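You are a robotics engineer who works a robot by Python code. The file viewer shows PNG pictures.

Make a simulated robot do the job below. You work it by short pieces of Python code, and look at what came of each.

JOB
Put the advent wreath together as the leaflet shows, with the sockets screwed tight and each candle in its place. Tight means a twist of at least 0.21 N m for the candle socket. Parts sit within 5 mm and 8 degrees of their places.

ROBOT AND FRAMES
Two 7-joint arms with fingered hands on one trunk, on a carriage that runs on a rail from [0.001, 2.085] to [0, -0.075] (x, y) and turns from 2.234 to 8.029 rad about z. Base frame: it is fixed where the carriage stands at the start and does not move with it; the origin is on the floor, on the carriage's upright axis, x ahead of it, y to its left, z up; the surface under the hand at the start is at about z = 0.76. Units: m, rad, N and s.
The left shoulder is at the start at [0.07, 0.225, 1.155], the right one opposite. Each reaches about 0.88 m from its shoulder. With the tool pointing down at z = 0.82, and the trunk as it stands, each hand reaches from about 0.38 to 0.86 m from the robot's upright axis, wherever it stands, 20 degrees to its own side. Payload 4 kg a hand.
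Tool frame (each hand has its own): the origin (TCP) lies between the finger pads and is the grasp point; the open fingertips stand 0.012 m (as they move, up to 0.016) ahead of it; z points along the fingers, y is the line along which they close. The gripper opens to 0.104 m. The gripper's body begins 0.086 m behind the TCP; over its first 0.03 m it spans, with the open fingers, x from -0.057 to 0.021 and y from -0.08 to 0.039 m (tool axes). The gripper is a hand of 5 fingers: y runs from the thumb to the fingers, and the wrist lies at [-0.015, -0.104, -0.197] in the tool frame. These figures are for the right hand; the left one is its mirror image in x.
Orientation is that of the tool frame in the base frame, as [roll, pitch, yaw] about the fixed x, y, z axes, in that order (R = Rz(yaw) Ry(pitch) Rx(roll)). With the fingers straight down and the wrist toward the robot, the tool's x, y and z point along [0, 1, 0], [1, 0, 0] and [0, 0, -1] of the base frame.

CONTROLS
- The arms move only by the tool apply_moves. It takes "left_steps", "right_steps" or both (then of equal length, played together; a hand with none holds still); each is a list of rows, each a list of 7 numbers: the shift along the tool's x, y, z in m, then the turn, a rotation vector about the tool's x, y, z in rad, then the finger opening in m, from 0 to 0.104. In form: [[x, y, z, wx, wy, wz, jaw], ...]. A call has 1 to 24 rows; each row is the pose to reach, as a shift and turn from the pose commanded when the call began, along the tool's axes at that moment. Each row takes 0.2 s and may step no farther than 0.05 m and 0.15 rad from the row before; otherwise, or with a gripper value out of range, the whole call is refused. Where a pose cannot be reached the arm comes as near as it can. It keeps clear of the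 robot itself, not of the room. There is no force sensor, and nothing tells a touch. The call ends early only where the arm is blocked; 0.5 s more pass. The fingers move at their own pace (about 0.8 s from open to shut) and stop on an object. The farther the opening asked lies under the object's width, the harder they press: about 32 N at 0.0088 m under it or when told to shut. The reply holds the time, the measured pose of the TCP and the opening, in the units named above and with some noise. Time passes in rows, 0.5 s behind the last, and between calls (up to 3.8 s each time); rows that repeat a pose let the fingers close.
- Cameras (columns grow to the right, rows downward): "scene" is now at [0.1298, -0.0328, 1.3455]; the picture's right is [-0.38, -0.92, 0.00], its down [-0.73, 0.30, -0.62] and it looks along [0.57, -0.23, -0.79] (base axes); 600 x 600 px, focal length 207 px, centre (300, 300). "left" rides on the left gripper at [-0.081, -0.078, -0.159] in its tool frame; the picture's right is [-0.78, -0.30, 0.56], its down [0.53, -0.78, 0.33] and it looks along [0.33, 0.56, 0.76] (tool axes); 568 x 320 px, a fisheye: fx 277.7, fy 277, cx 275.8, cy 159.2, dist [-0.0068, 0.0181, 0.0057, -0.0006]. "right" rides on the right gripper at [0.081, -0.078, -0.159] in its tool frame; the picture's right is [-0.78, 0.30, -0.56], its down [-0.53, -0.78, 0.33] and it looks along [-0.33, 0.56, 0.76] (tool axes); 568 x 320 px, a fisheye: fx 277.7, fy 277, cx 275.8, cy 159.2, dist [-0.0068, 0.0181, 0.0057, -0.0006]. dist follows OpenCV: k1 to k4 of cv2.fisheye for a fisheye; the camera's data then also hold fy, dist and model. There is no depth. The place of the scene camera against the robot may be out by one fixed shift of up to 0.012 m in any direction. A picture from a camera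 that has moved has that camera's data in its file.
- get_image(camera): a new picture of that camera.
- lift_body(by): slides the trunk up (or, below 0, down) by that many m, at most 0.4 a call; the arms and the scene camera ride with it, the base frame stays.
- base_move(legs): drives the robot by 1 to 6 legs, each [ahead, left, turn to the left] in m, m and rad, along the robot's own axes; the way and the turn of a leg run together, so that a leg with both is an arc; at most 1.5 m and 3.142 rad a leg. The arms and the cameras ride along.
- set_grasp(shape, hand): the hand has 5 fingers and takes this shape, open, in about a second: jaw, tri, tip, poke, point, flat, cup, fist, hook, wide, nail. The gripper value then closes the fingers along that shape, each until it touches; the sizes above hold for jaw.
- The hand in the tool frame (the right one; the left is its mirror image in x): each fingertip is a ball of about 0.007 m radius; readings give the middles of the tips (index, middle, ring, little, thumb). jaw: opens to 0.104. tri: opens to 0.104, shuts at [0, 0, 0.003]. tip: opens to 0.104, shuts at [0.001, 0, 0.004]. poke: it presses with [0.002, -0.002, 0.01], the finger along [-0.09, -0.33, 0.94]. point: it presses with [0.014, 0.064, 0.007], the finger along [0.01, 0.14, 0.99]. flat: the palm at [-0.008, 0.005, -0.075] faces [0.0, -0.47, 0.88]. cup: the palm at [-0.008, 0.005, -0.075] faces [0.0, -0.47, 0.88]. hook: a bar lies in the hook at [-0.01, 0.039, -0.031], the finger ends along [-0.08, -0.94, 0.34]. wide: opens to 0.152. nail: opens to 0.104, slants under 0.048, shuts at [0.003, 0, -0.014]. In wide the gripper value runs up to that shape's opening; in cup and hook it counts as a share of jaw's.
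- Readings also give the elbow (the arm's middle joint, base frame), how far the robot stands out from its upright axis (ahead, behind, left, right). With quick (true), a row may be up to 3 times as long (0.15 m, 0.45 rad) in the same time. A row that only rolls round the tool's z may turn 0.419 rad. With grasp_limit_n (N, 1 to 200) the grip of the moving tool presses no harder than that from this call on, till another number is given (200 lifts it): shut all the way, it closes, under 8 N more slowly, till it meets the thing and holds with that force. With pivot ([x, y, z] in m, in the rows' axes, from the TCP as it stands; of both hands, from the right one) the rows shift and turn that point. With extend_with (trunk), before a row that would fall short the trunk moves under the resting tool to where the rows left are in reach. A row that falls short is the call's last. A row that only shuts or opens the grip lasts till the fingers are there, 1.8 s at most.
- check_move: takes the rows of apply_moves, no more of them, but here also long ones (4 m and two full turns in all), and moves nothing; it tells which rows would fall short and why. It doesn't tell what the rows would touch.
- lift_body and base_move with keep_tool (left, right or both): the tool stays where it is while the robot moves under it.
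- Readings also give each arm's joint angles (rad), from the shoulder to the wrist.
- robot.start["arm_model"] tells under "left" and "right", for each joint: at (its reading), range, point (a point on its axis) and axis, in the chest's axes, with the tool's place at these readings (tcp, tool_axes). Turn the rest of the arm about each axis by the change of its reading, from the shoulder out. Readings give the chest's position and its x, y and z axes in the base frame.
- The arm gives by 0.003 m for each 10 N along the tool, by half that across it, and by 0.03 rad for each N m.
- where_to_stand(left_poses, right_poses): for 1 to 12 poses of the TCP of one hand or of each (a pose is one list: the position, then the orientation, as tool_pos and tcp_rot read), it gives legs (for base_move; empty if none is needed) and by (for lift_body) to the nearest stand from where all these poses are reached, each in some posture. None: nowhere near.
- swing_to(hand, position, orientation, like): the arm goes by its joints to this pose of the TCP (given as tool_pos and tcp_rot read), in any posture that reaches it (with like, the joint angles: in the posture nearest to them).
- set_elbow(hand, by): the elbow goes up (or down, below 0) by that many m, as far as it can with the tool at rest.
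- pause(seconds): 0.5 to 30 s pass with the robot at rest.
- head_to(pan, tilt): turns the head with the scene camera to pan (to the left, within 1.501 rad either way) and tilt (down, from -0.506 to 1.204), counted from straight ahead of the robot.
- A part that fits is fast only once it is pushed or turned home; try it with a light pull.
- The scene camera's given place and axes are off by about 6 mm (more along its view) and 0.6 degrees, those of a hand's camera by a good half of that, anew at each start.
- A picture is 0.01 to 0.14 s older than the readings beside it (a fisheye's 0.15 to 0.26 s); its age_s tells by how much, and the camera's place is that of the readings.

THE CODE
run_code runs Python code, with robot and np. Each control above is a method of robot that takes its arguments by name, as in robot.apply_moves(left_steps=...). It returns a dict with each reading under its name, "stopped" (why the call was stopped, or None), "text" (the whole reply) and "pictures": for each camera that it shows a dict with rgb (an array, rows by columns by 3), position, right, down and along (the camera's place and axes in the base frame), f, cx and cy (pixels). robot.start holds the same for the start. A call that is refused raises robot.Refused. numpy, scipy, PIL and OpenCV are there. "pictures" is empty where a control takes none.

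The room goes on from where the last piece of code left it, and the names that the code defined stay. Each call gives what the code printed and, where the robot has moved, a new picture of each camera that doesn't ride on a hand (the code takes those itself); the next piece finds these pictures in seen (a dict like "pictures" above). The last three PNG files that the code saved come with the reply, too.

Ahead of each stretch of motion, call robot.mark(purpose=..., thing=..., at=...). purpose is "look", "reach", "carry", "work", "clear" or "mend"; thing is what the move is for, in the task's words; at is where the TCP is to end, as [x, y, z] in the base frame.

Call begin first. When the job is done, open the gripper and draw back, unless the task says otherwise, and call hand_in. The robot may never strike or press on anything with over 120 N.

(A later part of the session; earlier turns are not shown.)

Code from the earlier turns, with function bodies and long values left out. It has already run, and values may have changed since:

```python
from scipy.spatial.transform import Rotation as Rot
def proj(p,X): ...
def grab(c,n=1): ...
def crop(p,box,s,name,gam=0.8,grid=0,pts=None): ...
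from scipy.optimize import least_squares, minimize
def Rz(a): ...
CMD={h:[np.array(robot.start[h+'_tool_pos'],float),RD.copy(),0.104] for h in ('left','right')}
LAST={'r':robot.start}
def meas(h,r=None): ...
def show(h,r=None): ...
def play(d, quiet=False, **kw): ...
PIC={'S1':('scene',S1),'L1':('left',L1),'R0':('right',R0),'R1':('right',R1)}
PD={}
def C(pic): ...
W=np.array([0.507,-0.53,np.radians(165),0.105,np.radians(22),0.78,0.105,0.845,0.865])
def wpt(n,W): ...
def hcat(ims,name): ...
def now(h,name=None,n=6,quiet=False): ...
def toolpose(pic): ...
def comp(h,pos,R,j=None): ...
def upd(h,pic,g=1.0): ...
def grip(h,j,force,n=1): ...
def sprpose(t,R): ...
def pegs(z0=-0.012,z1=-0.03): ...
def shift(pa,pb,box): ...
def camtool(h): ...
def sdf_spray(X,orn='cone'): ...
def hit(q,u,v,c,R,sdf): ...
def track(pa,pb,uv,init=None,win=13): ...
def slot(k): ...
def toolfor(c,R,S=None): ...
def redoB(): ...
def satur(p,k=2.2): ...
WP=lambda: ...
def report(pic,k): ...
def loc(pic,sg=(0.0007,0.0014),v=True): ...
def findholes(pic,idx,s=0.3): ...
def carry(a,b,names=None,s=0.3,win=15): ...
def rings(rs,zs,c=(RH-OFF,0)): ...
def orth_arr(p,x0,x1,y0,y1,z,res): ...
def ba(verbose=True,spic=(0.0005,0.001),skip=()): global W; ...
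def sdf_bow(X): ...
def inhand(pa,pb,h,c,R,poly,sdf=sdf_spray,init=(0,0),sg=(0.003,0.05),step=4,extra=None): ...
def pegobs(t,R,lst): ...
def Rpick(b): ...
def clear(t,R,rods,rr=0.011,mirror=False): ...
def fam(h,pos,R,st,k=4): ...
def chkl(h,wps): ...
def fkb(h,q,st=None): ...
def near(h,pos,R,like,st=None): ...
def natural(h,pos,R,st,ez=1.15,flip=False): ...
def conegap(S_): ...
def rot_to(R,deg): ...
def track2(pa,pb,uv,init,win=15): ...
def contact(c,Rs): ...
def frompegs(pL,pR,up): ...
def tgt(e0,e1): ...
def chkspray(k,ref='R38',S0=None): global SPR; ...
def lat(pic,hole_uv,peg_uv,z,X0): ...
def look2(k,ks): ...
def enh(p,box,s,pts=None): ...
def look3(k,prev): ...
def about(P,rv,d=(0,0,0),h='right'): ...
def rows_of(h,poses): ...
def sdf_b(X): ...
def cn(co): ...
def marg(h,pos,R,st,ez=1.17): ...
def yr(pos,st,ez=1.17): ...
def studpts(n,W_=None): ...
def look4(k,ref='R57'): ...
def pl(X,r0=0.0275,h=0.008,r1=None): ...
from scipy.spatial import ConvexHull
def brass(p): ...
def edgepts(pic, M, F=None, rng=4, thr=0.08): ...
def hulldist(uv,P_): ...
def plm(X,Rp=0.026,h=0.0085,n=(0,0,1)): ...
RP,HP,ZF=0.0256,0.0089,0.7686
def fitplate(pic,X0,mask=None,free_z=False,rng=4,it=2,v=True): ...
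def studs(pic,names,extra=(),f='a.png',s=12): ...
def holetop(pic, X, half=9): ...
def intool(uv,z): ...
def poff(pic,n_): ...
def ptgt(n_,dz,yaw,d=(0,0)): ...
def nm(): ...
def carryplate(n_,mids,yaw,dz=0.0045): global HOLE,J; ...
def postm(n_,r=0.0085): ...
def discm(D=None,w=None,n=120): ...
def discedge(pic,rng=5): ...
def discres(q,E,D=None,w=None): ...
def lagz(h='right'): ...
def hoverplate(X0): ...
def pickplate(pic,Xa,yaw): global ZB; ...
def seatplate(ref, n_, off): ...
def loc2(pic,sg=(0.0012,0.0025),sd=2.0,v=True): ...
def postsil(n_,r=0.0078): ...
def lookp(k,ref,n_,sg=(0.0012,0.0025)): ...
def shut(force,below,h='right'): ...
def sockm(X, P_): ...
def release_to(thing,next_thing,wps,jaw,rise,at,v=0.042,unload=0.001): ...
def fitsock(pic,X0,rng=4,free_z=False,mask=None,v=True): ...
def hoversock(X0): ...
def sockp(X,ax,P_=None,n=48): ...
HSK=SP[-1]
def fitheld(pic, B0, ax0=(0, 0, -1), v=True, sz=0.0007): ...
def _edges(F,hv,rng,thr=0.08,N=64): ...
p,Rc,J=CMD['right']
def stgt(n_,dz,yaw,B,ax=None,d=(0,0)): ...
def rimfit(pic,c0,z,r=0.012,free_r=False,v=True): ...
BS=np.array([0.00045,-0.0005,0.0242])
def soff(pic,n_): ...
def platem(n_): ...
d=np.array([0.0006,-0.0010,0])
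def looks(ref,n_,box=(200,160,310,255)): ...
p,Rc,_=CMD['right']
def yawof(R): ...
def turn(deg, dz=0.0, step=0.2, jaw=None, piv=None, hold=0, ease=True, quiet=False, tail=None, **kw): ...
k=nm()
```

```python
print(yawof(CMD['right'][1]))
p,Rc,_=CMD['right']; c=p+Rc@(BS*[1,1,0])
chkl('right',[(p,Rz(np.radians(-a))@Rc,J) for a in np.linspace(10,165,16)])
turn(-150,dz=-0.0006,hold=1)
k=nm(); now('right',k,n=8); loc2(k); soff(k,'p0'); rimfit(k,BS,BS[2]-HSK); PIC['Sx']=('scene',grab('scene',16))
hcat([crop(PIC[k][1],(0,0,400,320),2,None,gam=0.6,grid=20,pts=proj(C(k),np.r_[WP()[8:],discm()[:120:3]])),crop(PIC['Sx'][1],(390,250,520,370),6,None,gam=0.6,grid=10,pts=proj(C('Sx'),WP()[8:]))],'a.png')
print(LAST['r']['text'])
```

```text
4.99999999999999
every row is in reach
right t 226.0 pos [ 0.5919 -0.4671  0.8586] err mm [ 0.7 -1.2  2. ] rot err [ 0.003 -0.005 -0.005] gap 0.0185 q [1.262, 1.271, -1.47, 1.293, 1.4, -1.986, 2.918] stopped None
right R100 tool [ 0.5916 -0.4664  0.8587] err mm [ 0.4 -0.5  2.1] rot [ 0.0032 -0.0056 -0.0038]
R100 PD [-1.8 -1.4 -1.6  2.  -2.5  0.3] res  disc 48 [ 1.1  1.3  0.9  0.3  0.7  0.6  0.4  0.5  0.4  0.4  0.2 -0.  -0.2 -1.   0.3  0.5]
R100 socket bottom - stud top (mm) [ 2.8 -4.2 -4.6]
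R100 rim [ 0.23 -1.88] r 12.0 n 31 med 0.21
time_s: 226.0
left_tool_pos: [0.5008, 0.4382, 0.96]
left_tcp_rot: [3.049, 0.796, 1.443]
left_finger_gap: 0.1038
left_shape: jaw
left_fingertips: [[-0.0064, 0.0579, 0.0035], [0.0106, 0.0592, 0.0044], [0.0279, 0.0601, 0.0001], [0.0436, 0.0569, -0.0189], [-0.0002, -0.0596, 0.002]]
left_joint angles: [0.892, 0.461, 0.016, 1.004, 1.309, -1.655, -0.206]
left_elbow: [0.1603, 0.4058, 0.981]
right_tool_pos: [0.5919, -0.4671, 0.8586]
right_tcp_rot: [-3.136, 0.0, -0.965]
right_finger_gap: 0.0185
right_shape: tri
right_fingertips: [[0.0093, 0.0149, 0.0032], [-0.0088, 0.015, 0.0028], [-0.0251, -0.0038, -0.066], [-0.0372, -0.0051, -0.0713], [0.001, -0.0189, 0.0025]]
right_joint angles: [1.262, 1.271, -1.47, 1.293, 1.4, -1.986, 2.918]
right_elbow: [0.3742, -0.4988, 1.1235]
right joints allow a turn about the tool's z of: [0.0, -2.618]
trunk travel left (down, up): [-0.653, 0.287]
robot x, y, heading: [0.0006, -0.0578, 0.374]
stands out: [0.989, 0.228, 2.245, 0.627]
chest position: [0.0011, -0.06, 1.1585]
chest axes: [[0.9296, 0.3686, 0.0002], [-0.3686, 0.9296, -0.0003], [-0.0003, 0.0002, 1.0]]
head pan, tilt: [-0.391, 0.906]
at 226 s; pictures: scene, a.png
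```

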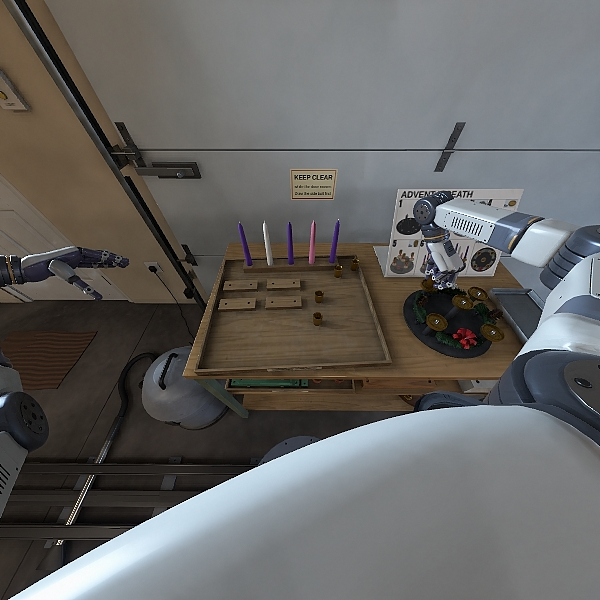

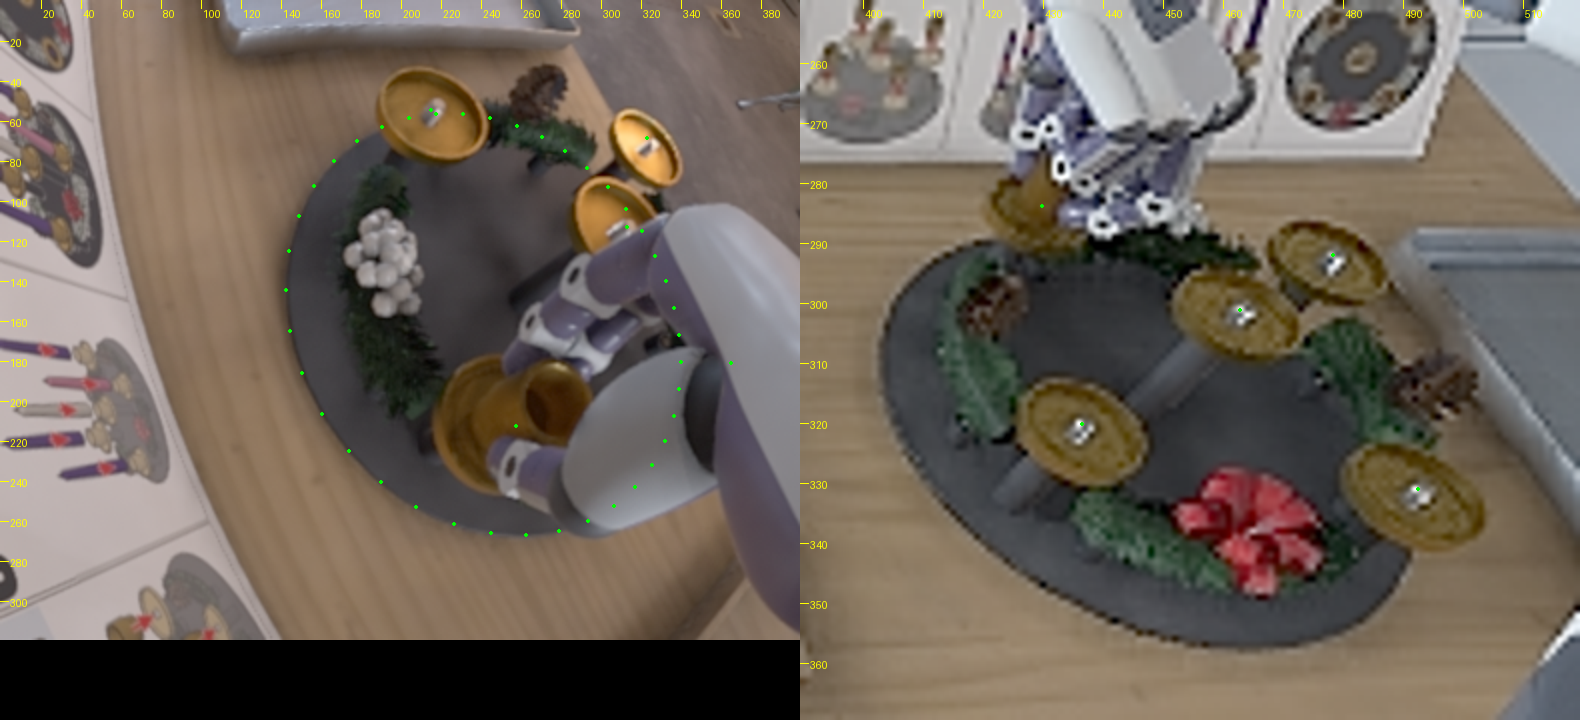

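```python
print('base shift px',[shift(PIC['S26'][1],PIC['Sx'][1],b) for b in [(452,326,478,350),(400,300,412,330),(440,348,480,362),(290,305,345,330)]])
def windback(deg,jaw=0.044,step=0.33,dz=0.0,hold=1):
    p,Rc,j=CMD['right']; c=p+Rc@(BS*[1,1,0]); a=np.radians(deg)
    n=int(np.ceil(abs(a)/step))+1; w=np.ones(n); w[0]=w[-1]=0.5; fr=np.cumsum(w)/w.sum()
    ps=[(p+[0,0,dz],Rc,jaw)]+[(c+Rz(a*f)@(p-c)+[0,0,dz],Rz(a*f)@Rc,jaw) for f in fr]
    return play({'right':ps+[ps[-1]]*hold})
windback(305,dz=0.0015)
k=nm(); now('right',k,n=8); carry('R98',k,win=17); loc2(k); soff(k,'p0'); c_,r_=rimfit(k,BS,BS[2]-HSK)
hcat([crop(PIC[x][1],(200,160,310,255),7,None,gam=0.6,grid=10) for x in ('R98',k)],'a.png'); print(k)
```

```text
base shift px [array([-0.02, -0.04,  0.88]), array([0.01, 0.04, 0.37]), array([ 0.13, -0.06,  0.88]), array([-6.31,  5.91,  0.15])]
right t 230.6 pos [ 0.593  -0.4658  0.8577] err mm [ 1.5 -0.4 -0.4] rot err [0.002 0.002 0.004] gap 0.0447 q [1.503, 1.227, -1.85, 0.935, 2.016, -1.88, -2.731] stopped None
right R101 tool [ 0.592  -0.4652  0.8575] err mm [ 0.5  0.1 -0.6] rot [0.002  0.0009 0.0037]
R101 PD [-0.1 -0.2  2.2 -1.6  1.5  1. ] res [[0.1, -0.2], [-0.2, 0.2], [0.1, -0.0]] disc 31 [-0.3  0.3  0.7  0.3 -0.1  0.4  0.4  0.4  0.4  0.7  0.1]
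R101 socket bottom - stud top (mm) [-0.1  0.3 -7.9]
R101 rim [ 0.97 -0.48] r 12.0 n 37 med 0.38
R101
at 231 s; pictures: scene, a.png
```

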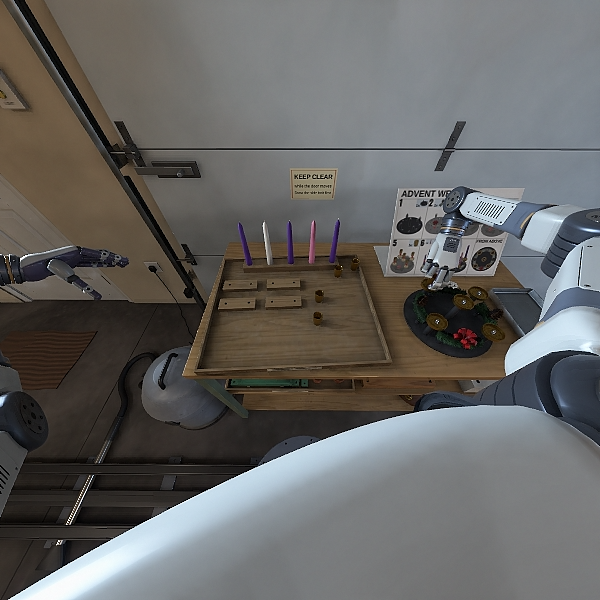

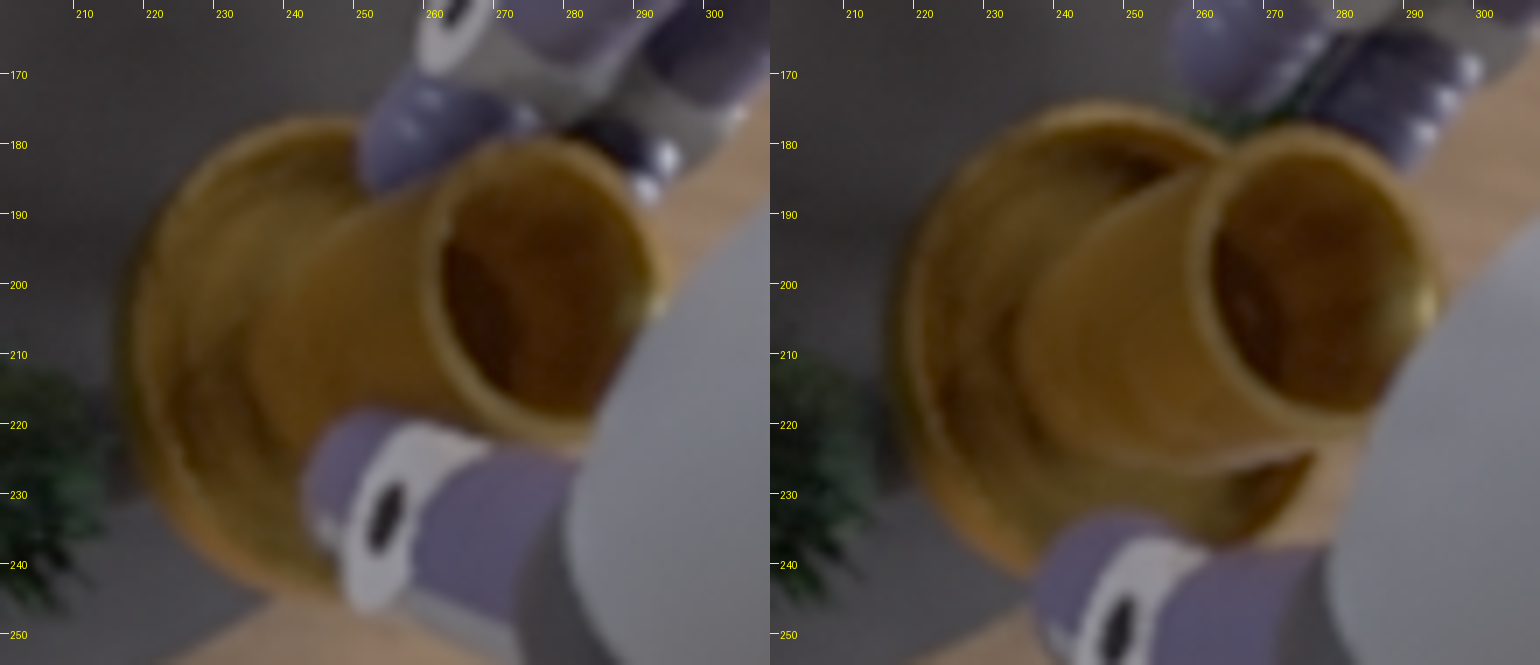

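```python
def stroke(deg=305,force=22,dz=-0.0015):
    shut(force,0.024); l0=meas('right')
    r=turn(-deg,dz=dz,step=np.radians(deg)/22.9,quiet=True); show('right'); print(r['right_fingertips'][:2],r['right_fingertips'][4])
    k=nm(); now('right',k,n=6); PIC['Sx']=('scene',grab('scene',12))
    print('base shift px',[shift(PIC['S26'][1],PIC['Sx'][1],b) for b in [(452,326,478,350),(440,348,480,362)]]); return k
def shut(force,below,h='right',n=4):
    for i in range(3):
        p,R,_=CMD[h]; r=play({h:[(p,R,0.0)]*(n if i==0 else 1)},grasp_limit_n=force,quiet=True)
        if r[h+'_finger_gap']<below: break
    show(h); print(r[h+'_fingertips'][:2],r[h+'_fingertips'][4]); return r
k=stroke()
hcat([crop(PIC[x][1],(200,160,310,255),7,None,gam=0.6,grid=10) for x in ('R100',k)],'a.png'); print(k)
```

```text
right t 232.7 pos [ 0.5925 -0.4663  0.8575] err mm [ 1.  -0.9 -0.6] rot err [ 0.001  0.001 -0.   ] gap 0.0197 q [1.503, 1.227, -1.85, 0.935, 2.016, -1.88, -2.73] stopped None
[[0.0083, 0.0149, 0.004], [-0.0088, 0.0175, 0.0032]] [0.0002, -0.0199, 0.0024]
right t 238.1 pos [ 0.592  -0.467   0.8569] err mm [ 0.8 -1.1  0.3] rot err [-0.01   0.    -0.007] gap 0.0175 q [1.271, 1.265, -1.485, 1.288, 1.4, -1.988, 2.925] stopped None
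[[0.0081, 0.0139, 0.004], [-0.0092, 0.016, 0.0018]] [-0.0017, -0.0199, 0.003]
right R102 tool [ 0.5916 -0.4673  0.8569] err mm [ 0.4 -1.4  0.3] rot [-0.0095  0.0002 -0.0067]
base shift px [array([ 0.16, -0.03,  0.82]), array([ 0.57, -0.04,  0.84])]
R102
at 238 s; pictures: scene, a.png
```

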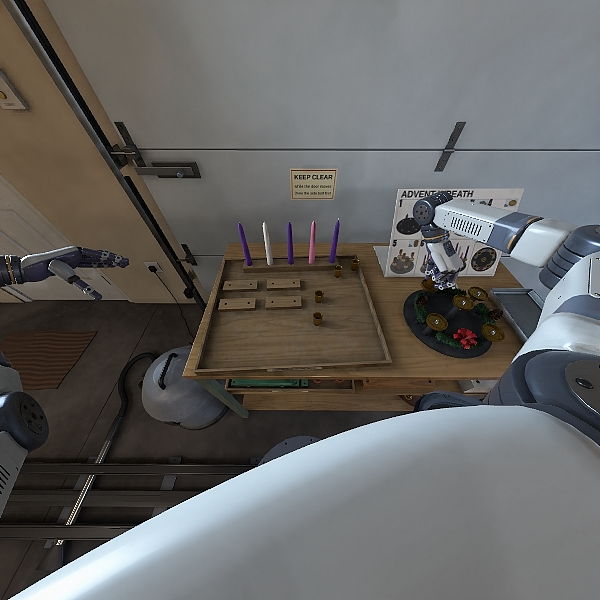

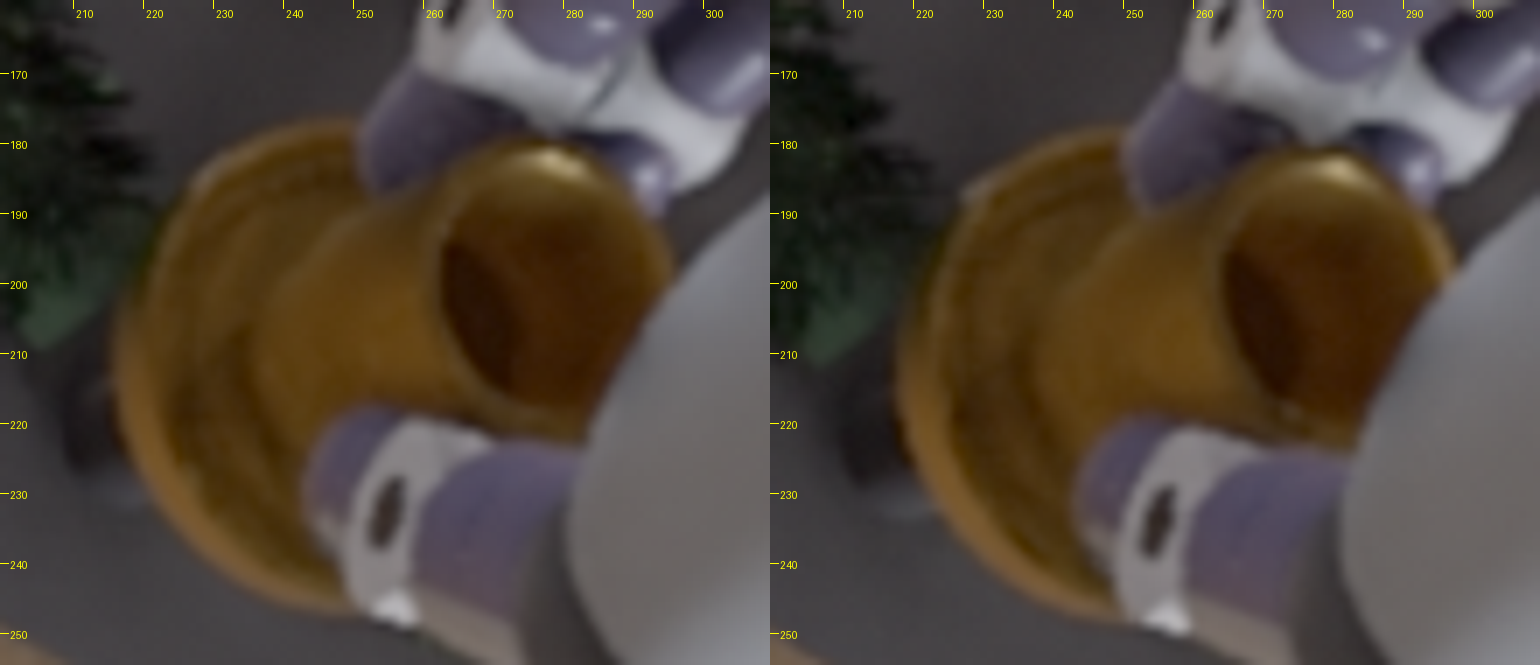

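```python
def platefit(pic,n_):
    # plate centre (x,y at fixed z) from its outline against the dark base
    X=wpt(n_,W)-[0,0,0.0122]; q=C(pic); a=np.asarray(q['rgb'],float); F=(a[...,0]-a[...,2])/60
    for i in range(2):
        uv=proj(q,plm(X,0.026,HP)); e=_edges(F,uv[ConvexHull(uv).vertices],4 if i==0 else 2.5,thr=0.15,N=90); e=e[(e[:,0]<248)&~((e[:,0]>238)&(e[:,1]>225))]
        s=least_squares(lambda x:hulldist(proj(q,plm(np.r_[x,X[2]],0.026,HP)),e),X[:2],x_scale=0.001,loss='cauchy',f_scale=0.5); X[:2]=s.x
    return X,len(e),np.median(np.abs(s.fun))
def sockz(pic,n_,v=True):
    c_,r_=rimfit(pic,BS,BS[2]-HSK,v=False); t,R=toolpose(pic); X=t+R@np.r_[c_,BS[2]-HSK]; o=C(pic)['position']; d=X-o
    def zat(A): s=((A-o)[:2]@d[:2])/(d[:2]@d[:2]); P_=o+s*d; return (P_[2]-HSK-wpt(n_,W)[2])*1000,np.linalg.norm((P_-A)[:2])*1000
    Xp,n,m=platefit(pic,n_); a,b=zat(wpt(n_,W)),zat(Xp)
    if v: print(pic,'rim',(c_*1000).round(1),'bottom - stud top: by stud %.1f (side %.1f), by plate %.1f (side %.1f)'%(*a,*b),'plate off',((Xp-wpt(n_,W))[:2]*1000).round(1),n,round(m,2))
    return b[0]
loc2('R102')
for k_ in ['R96','R97','R98','R99','R100','R101','R102']: sockz(k_,'p0')
hcat([crop(PIC[x][1],(130,20,350,280),4,None,gam=0.6,grid=20) for x in ('R100','R102')],'a.png')
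print([shift(PIC['R100'][1],PIC['R102'][1],b) for b in [(205,42,228,68),(310,60,335,85),(170,100,212,160),(20,100,50,200),(110,10,200,30),(205,190,225,230)]])
```

```text
R102 PD [-0.4  0.2 -0.5 -0.1 -0.6  0.1] res  disc 49 [ 0.5  0.2  0.3  0.2 -0.3  0.1  0.3 -0.2  0.3  0.   0.1 -0.1 -0.1  1.3  0.6  0.5 -1.9]
R96 rim [ 1.4 -1.3] bottom - stud top: by stud 5.5 (side 0.5), by plate 6.1 (side 0.6) plate off [-0.8 -0.8] 31 0.54
R97 rim [ 1.1 -1. ] bottom - stud top: by stud -5.1 (side 0.7), by plate -4.8 (side 0.4) plate off [-0.8 -0.7] 26 0.26
R98 rim [ 0.5 -1.7] bottom - stud top: by stud -7.2 (side 0.1), by plate -6.7 (side 1.2) plate off [-0.9 -0.8] 25 0.32
R99 rim [ 0.5 -2.1] bottom - stud top: by stud -4.6 (side 0.3), by plate -4.3 (side 0.8) plate off [0.2 0.5] 25 0.33
R100 rim [ 0.2 -1.9] bottom - stud top: by stud -10.0 (side 2.6), by plate -6.8 (side 0.4) plate off [ 2.  -2.6] 29 0.25
R101 rim [ 1.  -0.5] bottom - stud top: by stud -8.1 (side 0.3), by plate -7.8 (side 0.2) plate off [-0.3 -0.4] 25 0.51
R102 rim [-1.2 -1.9] bottom - stud top: by stud -9.0 (side 0.1), by plate -8.1 (side 0.8) plate off [ 0.5 -0.8] 35 0.46
[array([-4.43, -0.24,  0.91]), array([-3.89, -3.83,  0.95]), array([-1.79,  2.25,  0.85]), None, array([-7.44,  0.78,  0.73]), array([2.06, 1.61, 0.91])]
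at 238 s; pictures: a.png
```

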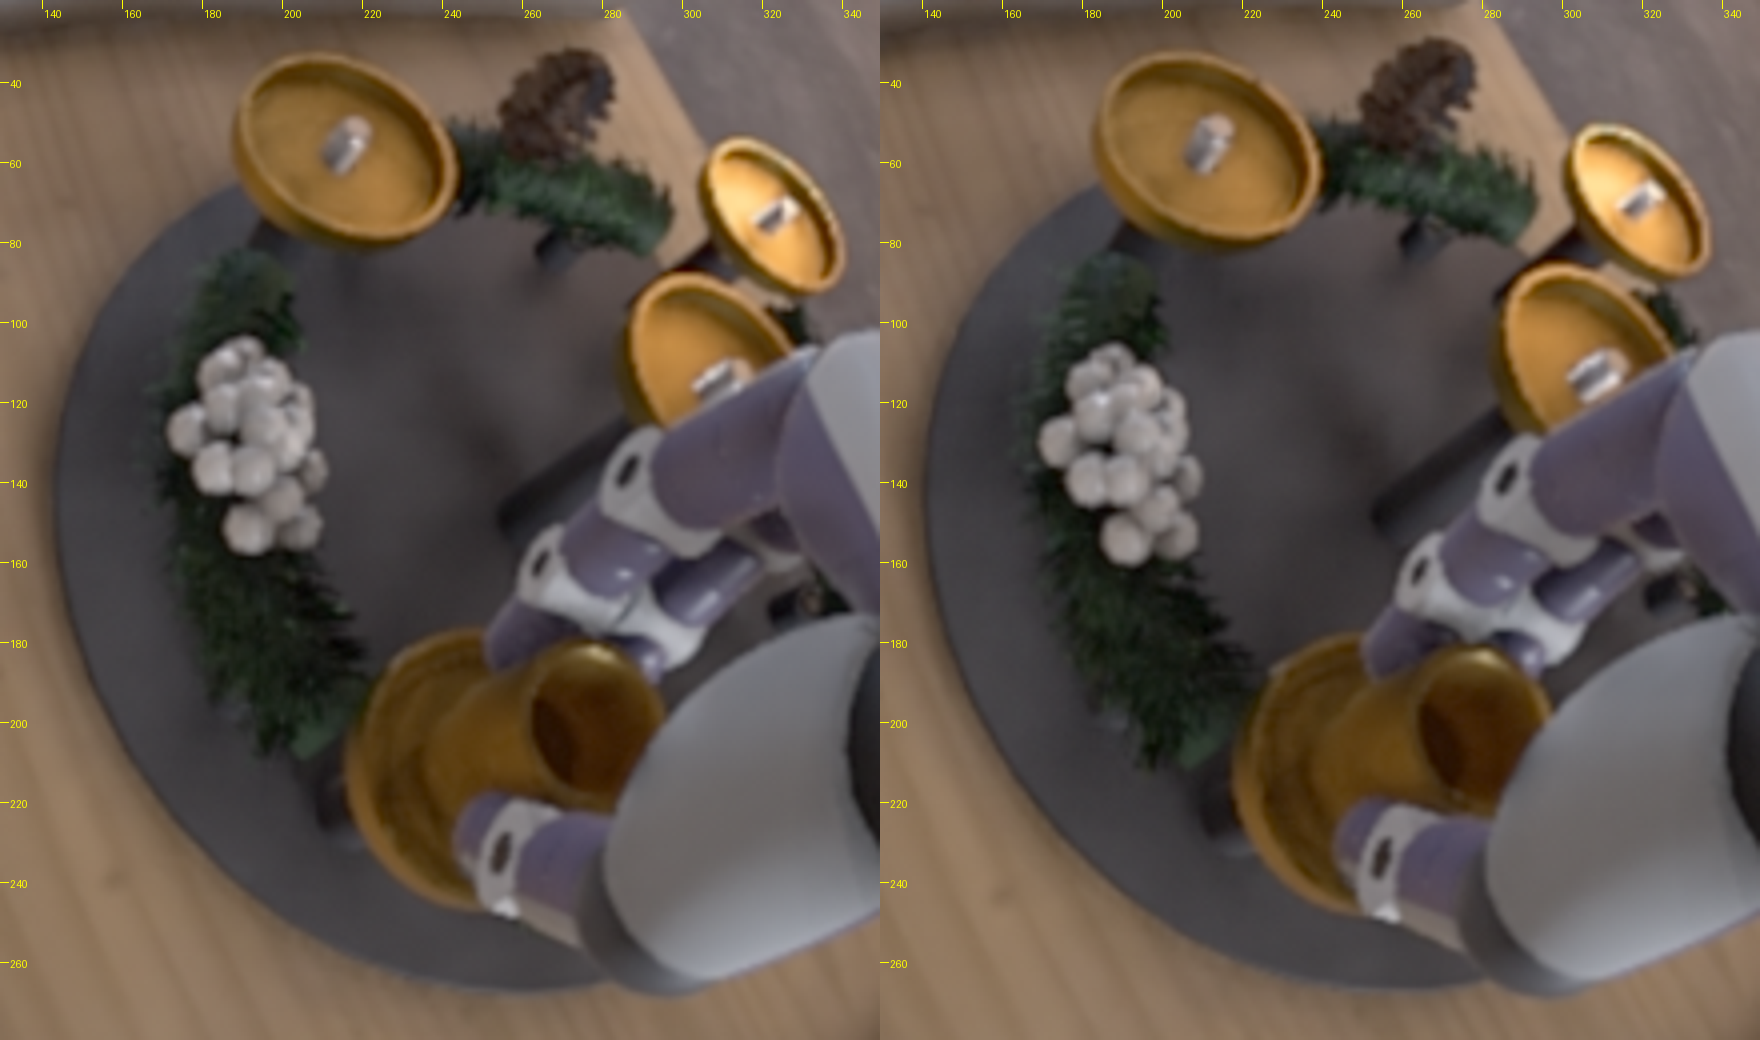

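```python
windback(305,dz=0.0)
k=nm(); now('right',k,n=8); carry('R101',k,win=17); loc2(k); sockz(k,'p0')
print([shift(PIC['R101'][1],PIC[k][1],b) for b in [(214,185,232,235),(255,180,272,215),(262,174,296,190),(60,110,90,145),(190,75,220,105)]])
hcat([crop(PIC[x][1],(200,160,310,255),7,None,gam=0.6,grid=10) for x in ('R101',k)],'a.png'); print(k)
```

```text
right t 243.6 pos [ 0.593  -0.4659  0.8567] err mm [ 1.5 -0.5  0.1] rot err [0.003 0.004 0.002] gap 0.045 q [1.503, 1.222, -1.855, 0.929, 2.021, -1.88, -2.735] stopped None
right R103 tool [ 0.5919 -0.4651  0.8568] err mm [0.4 0.3 0.2] rot [0.0037 0.0032 0.0022]
R103 PD [ 0.1  0.6  2.9 -1.7  1.1  1.7] res [[-0.0, -0.2], [-0.1, 0.4], [0.1, -0.0]] disc 30 [ 0.8  0.5 -2.  -2.5 -2.1  0.3  0.2  0.2  0.2 -0. ]
R103 rim [ 1.8 -0.2] bottom - stud top: by stud -9.3 (side 0.4), by plate -9.2 (side 0.5) plate off [-0.8 -0.5] 25 0.33
[array([ 0.04, -0.58,  0.86]), array([-0.42, -1.1 ,  0.89]), array([-0.02, -0.73,  0.87]), array([-1.26, -1.18,  0.94]), array([-0.35, -2.26,  0.92])]
R103
at 244 s; pictures: scene, a.png
```

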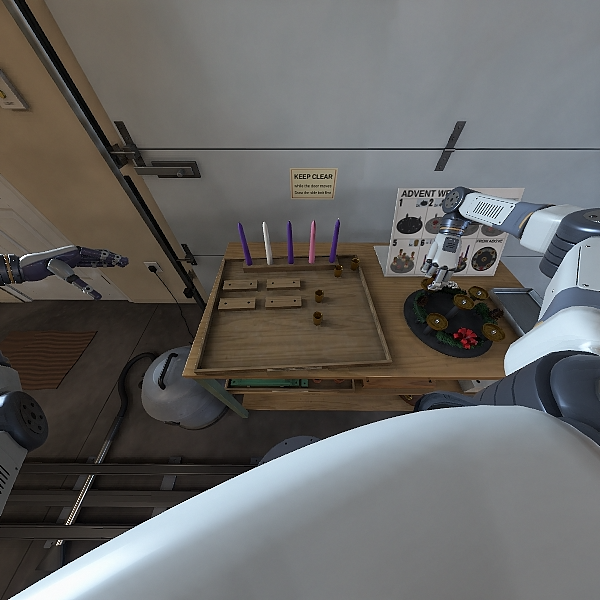

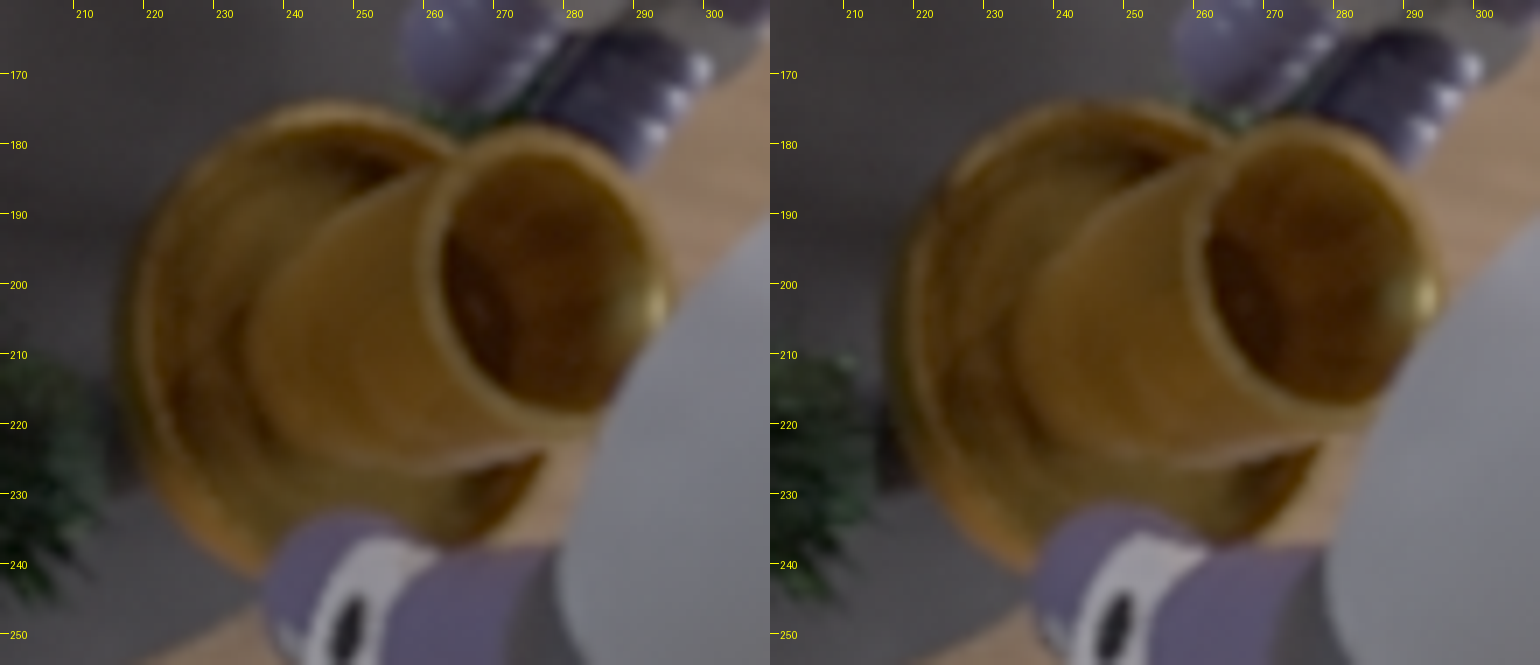

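```python
FB={'idx':(250,150,275,186),'mid':(278,150,305,180),'thumb':(243,220,272,246),'rim':(258,180,285,215)}
def give(a,b): print('finger shifts px',{n_:(lambda s:None if s is None else s.tolist())(shift(PIC[a][1],PIC[b][1],bx)) for n_,bx in FB.items()})
def roterr():
    p,R=meas('right'); return (CMD['right'][1].T@Rot.from_matrix(R@CMD['right'][1].T).as_rotvec()*1000).round(1)
shut(22,0.024); ka=nm(); now('right',ka,n=6,quiet=True); print('tool rot err',roterr())
turn(-90,dz=-0.0003,step=0.2,hold=1); kb=nm(); now('right',kb,n=6); print('tool rot err',roterr(),LAST['r']['right_fingertips']); give(ka,kb)
PIC['Sx']=('scene',grab('scene',12)); print('base shift px',[shift(PIC['S26'][1],PIC['Sx'][1],b) for b in [(452,326,478,350),(440,348,480,362)]])
hcat([crop(PIC[x][1],(200,130,330,265),6,None,gam=0.6,grid=10) for x in (ka,kb)],'a.png'); print(ka,kb)
```

```text
right t 245.7 pos [ 0.5925 -0.4659  0.857 ] err mm [ 1.  -0.5  0.4] rot err [0.002 0.004 0.001] gap 0.022 q [1.503, 1.223, -1.854, 0.932, 2.019, -1.88, -2.731] stopped None
[[0.0077, 0.0169, 0.0037], [-0.0089, 0.0148, 0.003]] [-0.0003, -0.0197, 0.0021]
tool rot err [-4.6  0.  -0.9]
right t 247.8 pos [ 0.5934 -0.4664  0.8566] err mm [ 1.  -0.8  0.3] rot err [-0.001  0.001  0.002] gap 0.0205 q [1.374, 1.646, -1.723, 1.332, 2.358, -1.072, -1.464] stopped None
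right R105 tool [ 0.5934 -0.4659  0.8562] err mm [ 0.9 -0.3 -0. ] rot [-0.0013  0.0018  0.0014]
tool rot err [ 1.6  1.  -2.5] [[0.0094, 0.0159, 0.0044], [-0.0089, 0.0148, 0.003], [-0.0249, -0.0045, -0.0657], [-0.0376, -0.0062, -0.0709], [-0.0006, -0.0185, 0.0021]]
finger shifts px {'idx': [-1.33, -0.29, 0.68], 'mid': [0.47, 0.04, 0.54], 'thumb': [1.14, -0.91, 0.89], 'rim': [-0.6, -0.29, 0.59]}
base shift px [array([ 0.03, -0.01,  0.93]), array([ 0.11, -0.05,  0.9 ])]
R104 R105
at 248 s; pictures: scene, a.png
```

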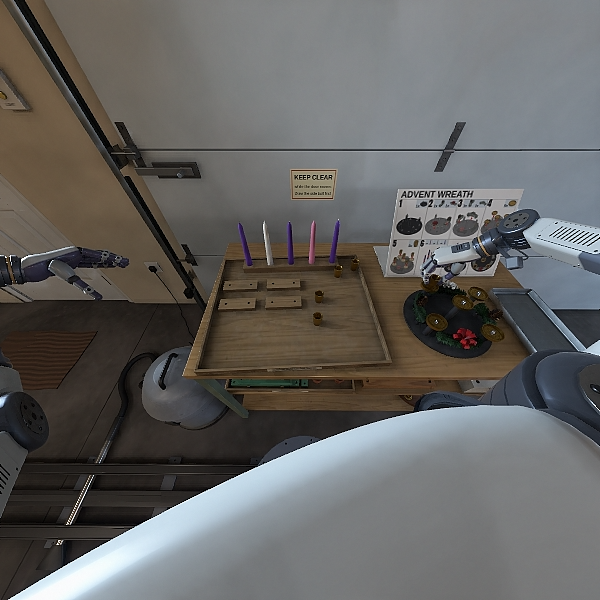

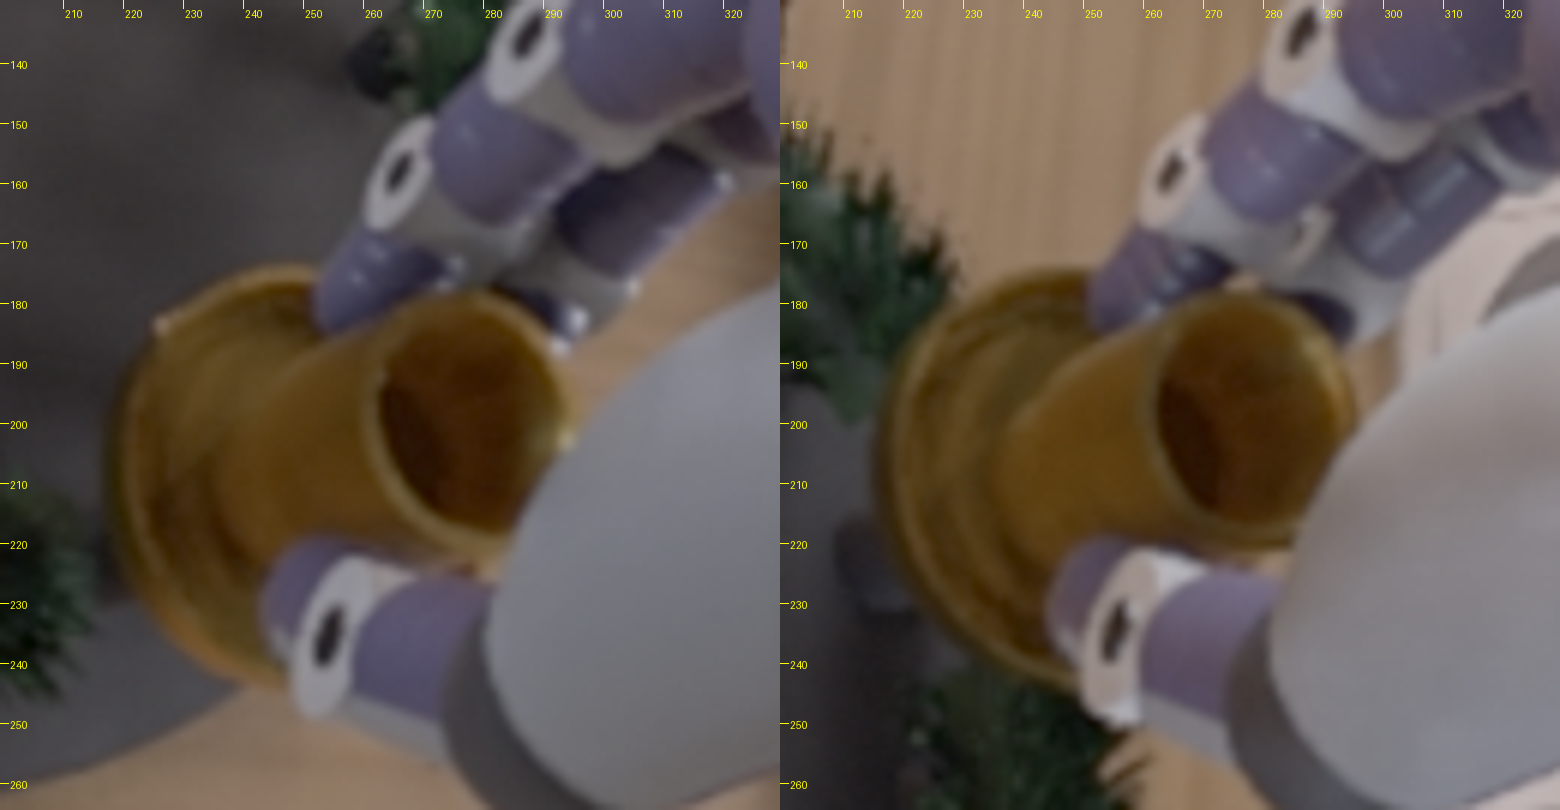

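```python
def dot(p,u,v,r=5):
    G=np.asarray(p['rgb'],float).mean(2)
    for i in range(4):
        x0,y0=int(round(u)),int(round(v)); yy,xx=np.mgrid[y0-7:y0+8,x0-7:x0+8]; g=G[y0-7:y0+8,x0-7:x0+8]
        du,dv=xx-u,yy-v; a=0.5*du-0.866*dv; b=0.866*du+0.5*dv
        m=(a/(r*1.15))**2+(b/(r*0.62))**2<1; thr=(g[m].min()+np.percentile(g[m],90))/2; w=np.clip(thr-g,0,None)*m
        u,v=(w*xx).sum()/w.sum(),(w*yy).sum()/w.sum()
    return np.array([u,v])
def marks(k): p=PIC[k][1]; return np.r_[dot(p,265.5,158.5),dot(p,287.5,134.5),dot(p,254.7,234,6.5)]
for k_ in ['R94','R95','R96','R97','R98','R99','R100','R102','R104','R105']: print(k_,marks(k_).round(1),rimfit(k_,BS,BS[2]-HSK,v=False)[0].round(4))
```

```text
R94 [263.5 159.4 285.7 136.2 254.6 233.2] [ 0.0011 -0.0015]
R95 [264.9 159.8 286.8 136.5 253.1 232. ] [ 0.0023 -0.0009]
R96 [265.  160.  286.8 136.9 254.2 232.5] [ 0.0014 -0.0013]
R97 [265.  160.  286.8 137.  254.8 232.9] [ 0.0011 -0.001 ]
R98 [264.9 160.4 286.7 137.2 254.8 233.5] [ 0.0005 -0.0017]
R99 [264.5 160.5 286.5 137.3 254.7 233.1] [ 0.0005 -0.0021]
R100 [264.5 160.5 286.5 137.3 254.8 232.9] [ 0.0002 -0.0019]
R102 [264.3 162.4 286.2 139.3 255.  234.2] [-0.0012 -0.0019]
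R104 [266.  158.2 287.7 135.4 254.3 235.8] [ 0.0004 -0.0008]
R105 [264.6 158.4 286.6 134.8 255.3 234.9] [ 0.0012 -0.0007]
at 248 s; pictures: none, as the robot has not moved
```

```python
def status(ka=None):
    kb=nm(); now('right',kb,n=6,quiet=True); m=marks(kb); print(kb,'yaw',round(yawof(CMD['right'][1])),'tool rot err',roterr(),'marks',m.round(1),'sig',round(m[4]-m[0],1))
    PIC['Sx']=('scene',grab('scene',12)); print('base shift px',[shift(PIC['S26'][1],PIC['Sx'][1],b) for b in [(452,326,478,350),(440,348,480,362)]]); return kb
turn(-110,dz=-0.0004,step=0.2,hold=1); kb=status(); loc2(kb); sockz(kb,'p0')
hcat([crop(PIC[x][1],(200,130,330,265),6,None,gam=0.6,grid=10) for x in ('R105',kb)],'a.png')
```

```text
right t 250.6 pos [ 0.5921 -0.4675  0.8558] err mm [ 0.2 -0.9 -0.1] rot err [ 0.002  0.001 -0.002] gap 0.0205 q [1.241, 1.716, -1.604, 1.946, 0.785, -1.143, 1.593] stopped None
R106 yaw -40 tool rot err [1.6 1.  1.7] marks [265.6 158.1 287.3 134.9 254.6 233.6] sig -10.9
base shift px [array([ 0.37, -0.49,  0.62]), array([ 1.67, -0.23,  0.68])]
R106 PD [-0.9  0.2 -0.5 -0.5 -0.8  0.5] res  disc 22 [ 0.5  0.1 -0.4  0.1 -1.1 -0.2  0.6  1.3]
R106 rim [ 1.8 -1.1] bottom - stud top: by stud -9.2 (side 0.5), by plate -7.2 (side 0.1) plate off [0.4 1.5] 42 0.23
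at 251 s; pictures: scene, a.png
```

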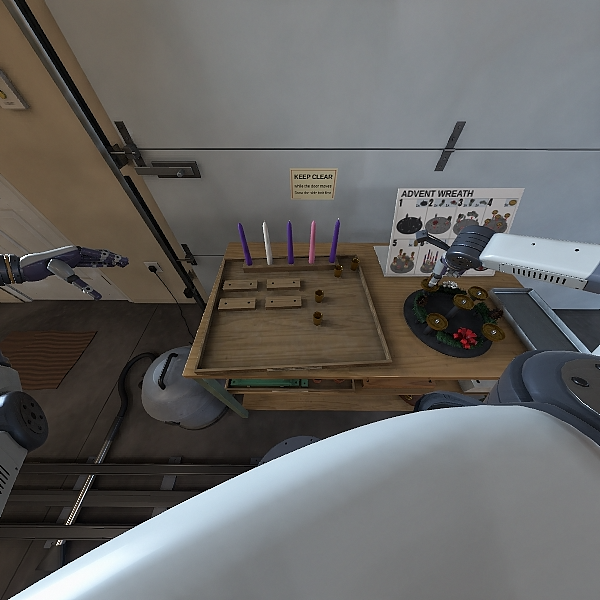

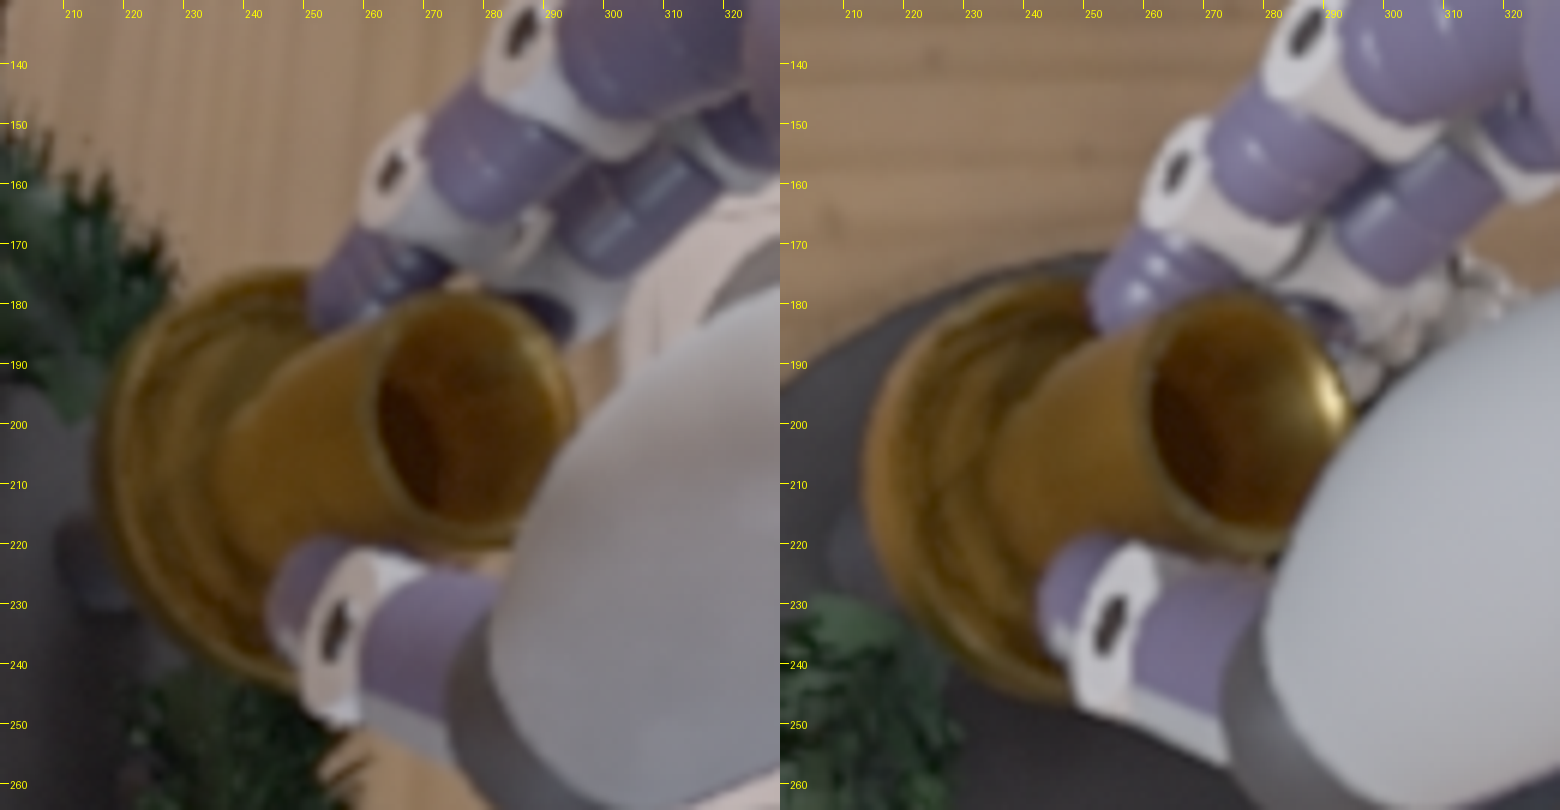

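```python
SB={'p1':(424,311,449,331),'p2':(480,321,505,343),'bow':(452,326,478,350),'coneR':(486,306,504,321),'coneL':(414,294,428,307),'edgeL':(398,295,412,325)}
def baseshift(ref='S26'):
    PIC['Sx']=('scene',grab('scene',12)); o={n_:shift(PIC[ref][1],PIC['Sx'][1],b) for n_,b in SB.items()}
    fixed=[shift(PIC[ref][1],PIC['Sx'][1],b) for b in [(225,280,302,310),(370,355,395,372)]]
    print('base shift px',{n_:None if s is None else s.tolist() for n_,s in o.items()},'fixed',fixed)
PIC['SW']=PIC['Sx']
def status():
    kb=nm(); now('right',kb,n=6,quiet=True); m=marks(kb); print(kb,'yaw',round(yawof(CMD['right'][1])),'tool rot err',roterr(),'marks',m.round(1),'sig',round(m[4]-m[0],1)); return kb
baseshift()
turn(-95,dz=-0.0004,step=0.2,hold=1); kb=status(); baseshift('SW'); loc2(kb); sockz(kb,'p0')
hcat([crop(PIC['SW'][1],(390,260,520,370),6,None,gam=0.6,grid=10,pts=proj(C('SW'),np.r_[WP()[8:],discm()[:120:3]])),crop(PIC['Sx'][1],(390,260,520,370),6,None,gam=0.6,grid=10,pts=proj(C('Sx'),np.r_[WP()[8:],discm()[:120:3]]))],'a.png')
```

```text
base shift px {'p1': [0.92, -0.97, 0.58], 'p2': [0.81, -0.3, 0.51], 'bow': [0.37, -0.49, 0.62], 'coneR': [0.23, -0.84, 0.58], 'coneL': [-3.04, -2.93, 0.31], 'edgeL': None} fixed [array([-0.15, -0.32,  0.79]), array([ 0.03, -0.35,  0.76])]
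right t 253.0 pos [ 0.592  -0.4641  0.8574] err mm [0.9 1.9 1.9] rot err [-0.     0.    -0.001] gap 0.0203 q [1.304, 1.293, -1.546, 1.379, 1.339, -1.943, 2.806] stopped None
R107 yaw -135 tool rot err [-0.4 -0.   0.6] marks [266.6 158.7 288.1 135.7 254.8 234.1] sig -11.8
base shift px {'p1': [0.0, 0.46, 0.58], 'p2': [-0.78, 0.3, 0.63], 'bow': [-0.47, 0.59, 0.67], 'coneR': [-0.22, 0.85, 0.61], 'coneL': [-0.16, 0.61, 0.52], 'edgeL': [-0.03, 0.37, 0.88]} fixed [array([0.24, 0.42, 0.75]), array([-0.11,  0.35,  0.8 ])]
R107 PD [-2.4 -1.8 -0.9  2.3 -2.5  0.2] res  disc 51 [ 0.1  0.4  0.6  0.4  0.5  0.3  0.2  1.   0.4  0.2  0.5 -0.4 -0.2 -0.3  0.6  0.7 -0.6]
R107 rim [ 1.4 -1.3] bottom - stud top: by stud -12.1 (side 2.8), by plate -9.0 (side 0.5) plate off [ 2.4 -2.2] 30 0.29
at 253 s; pictures: scene, a.png
```

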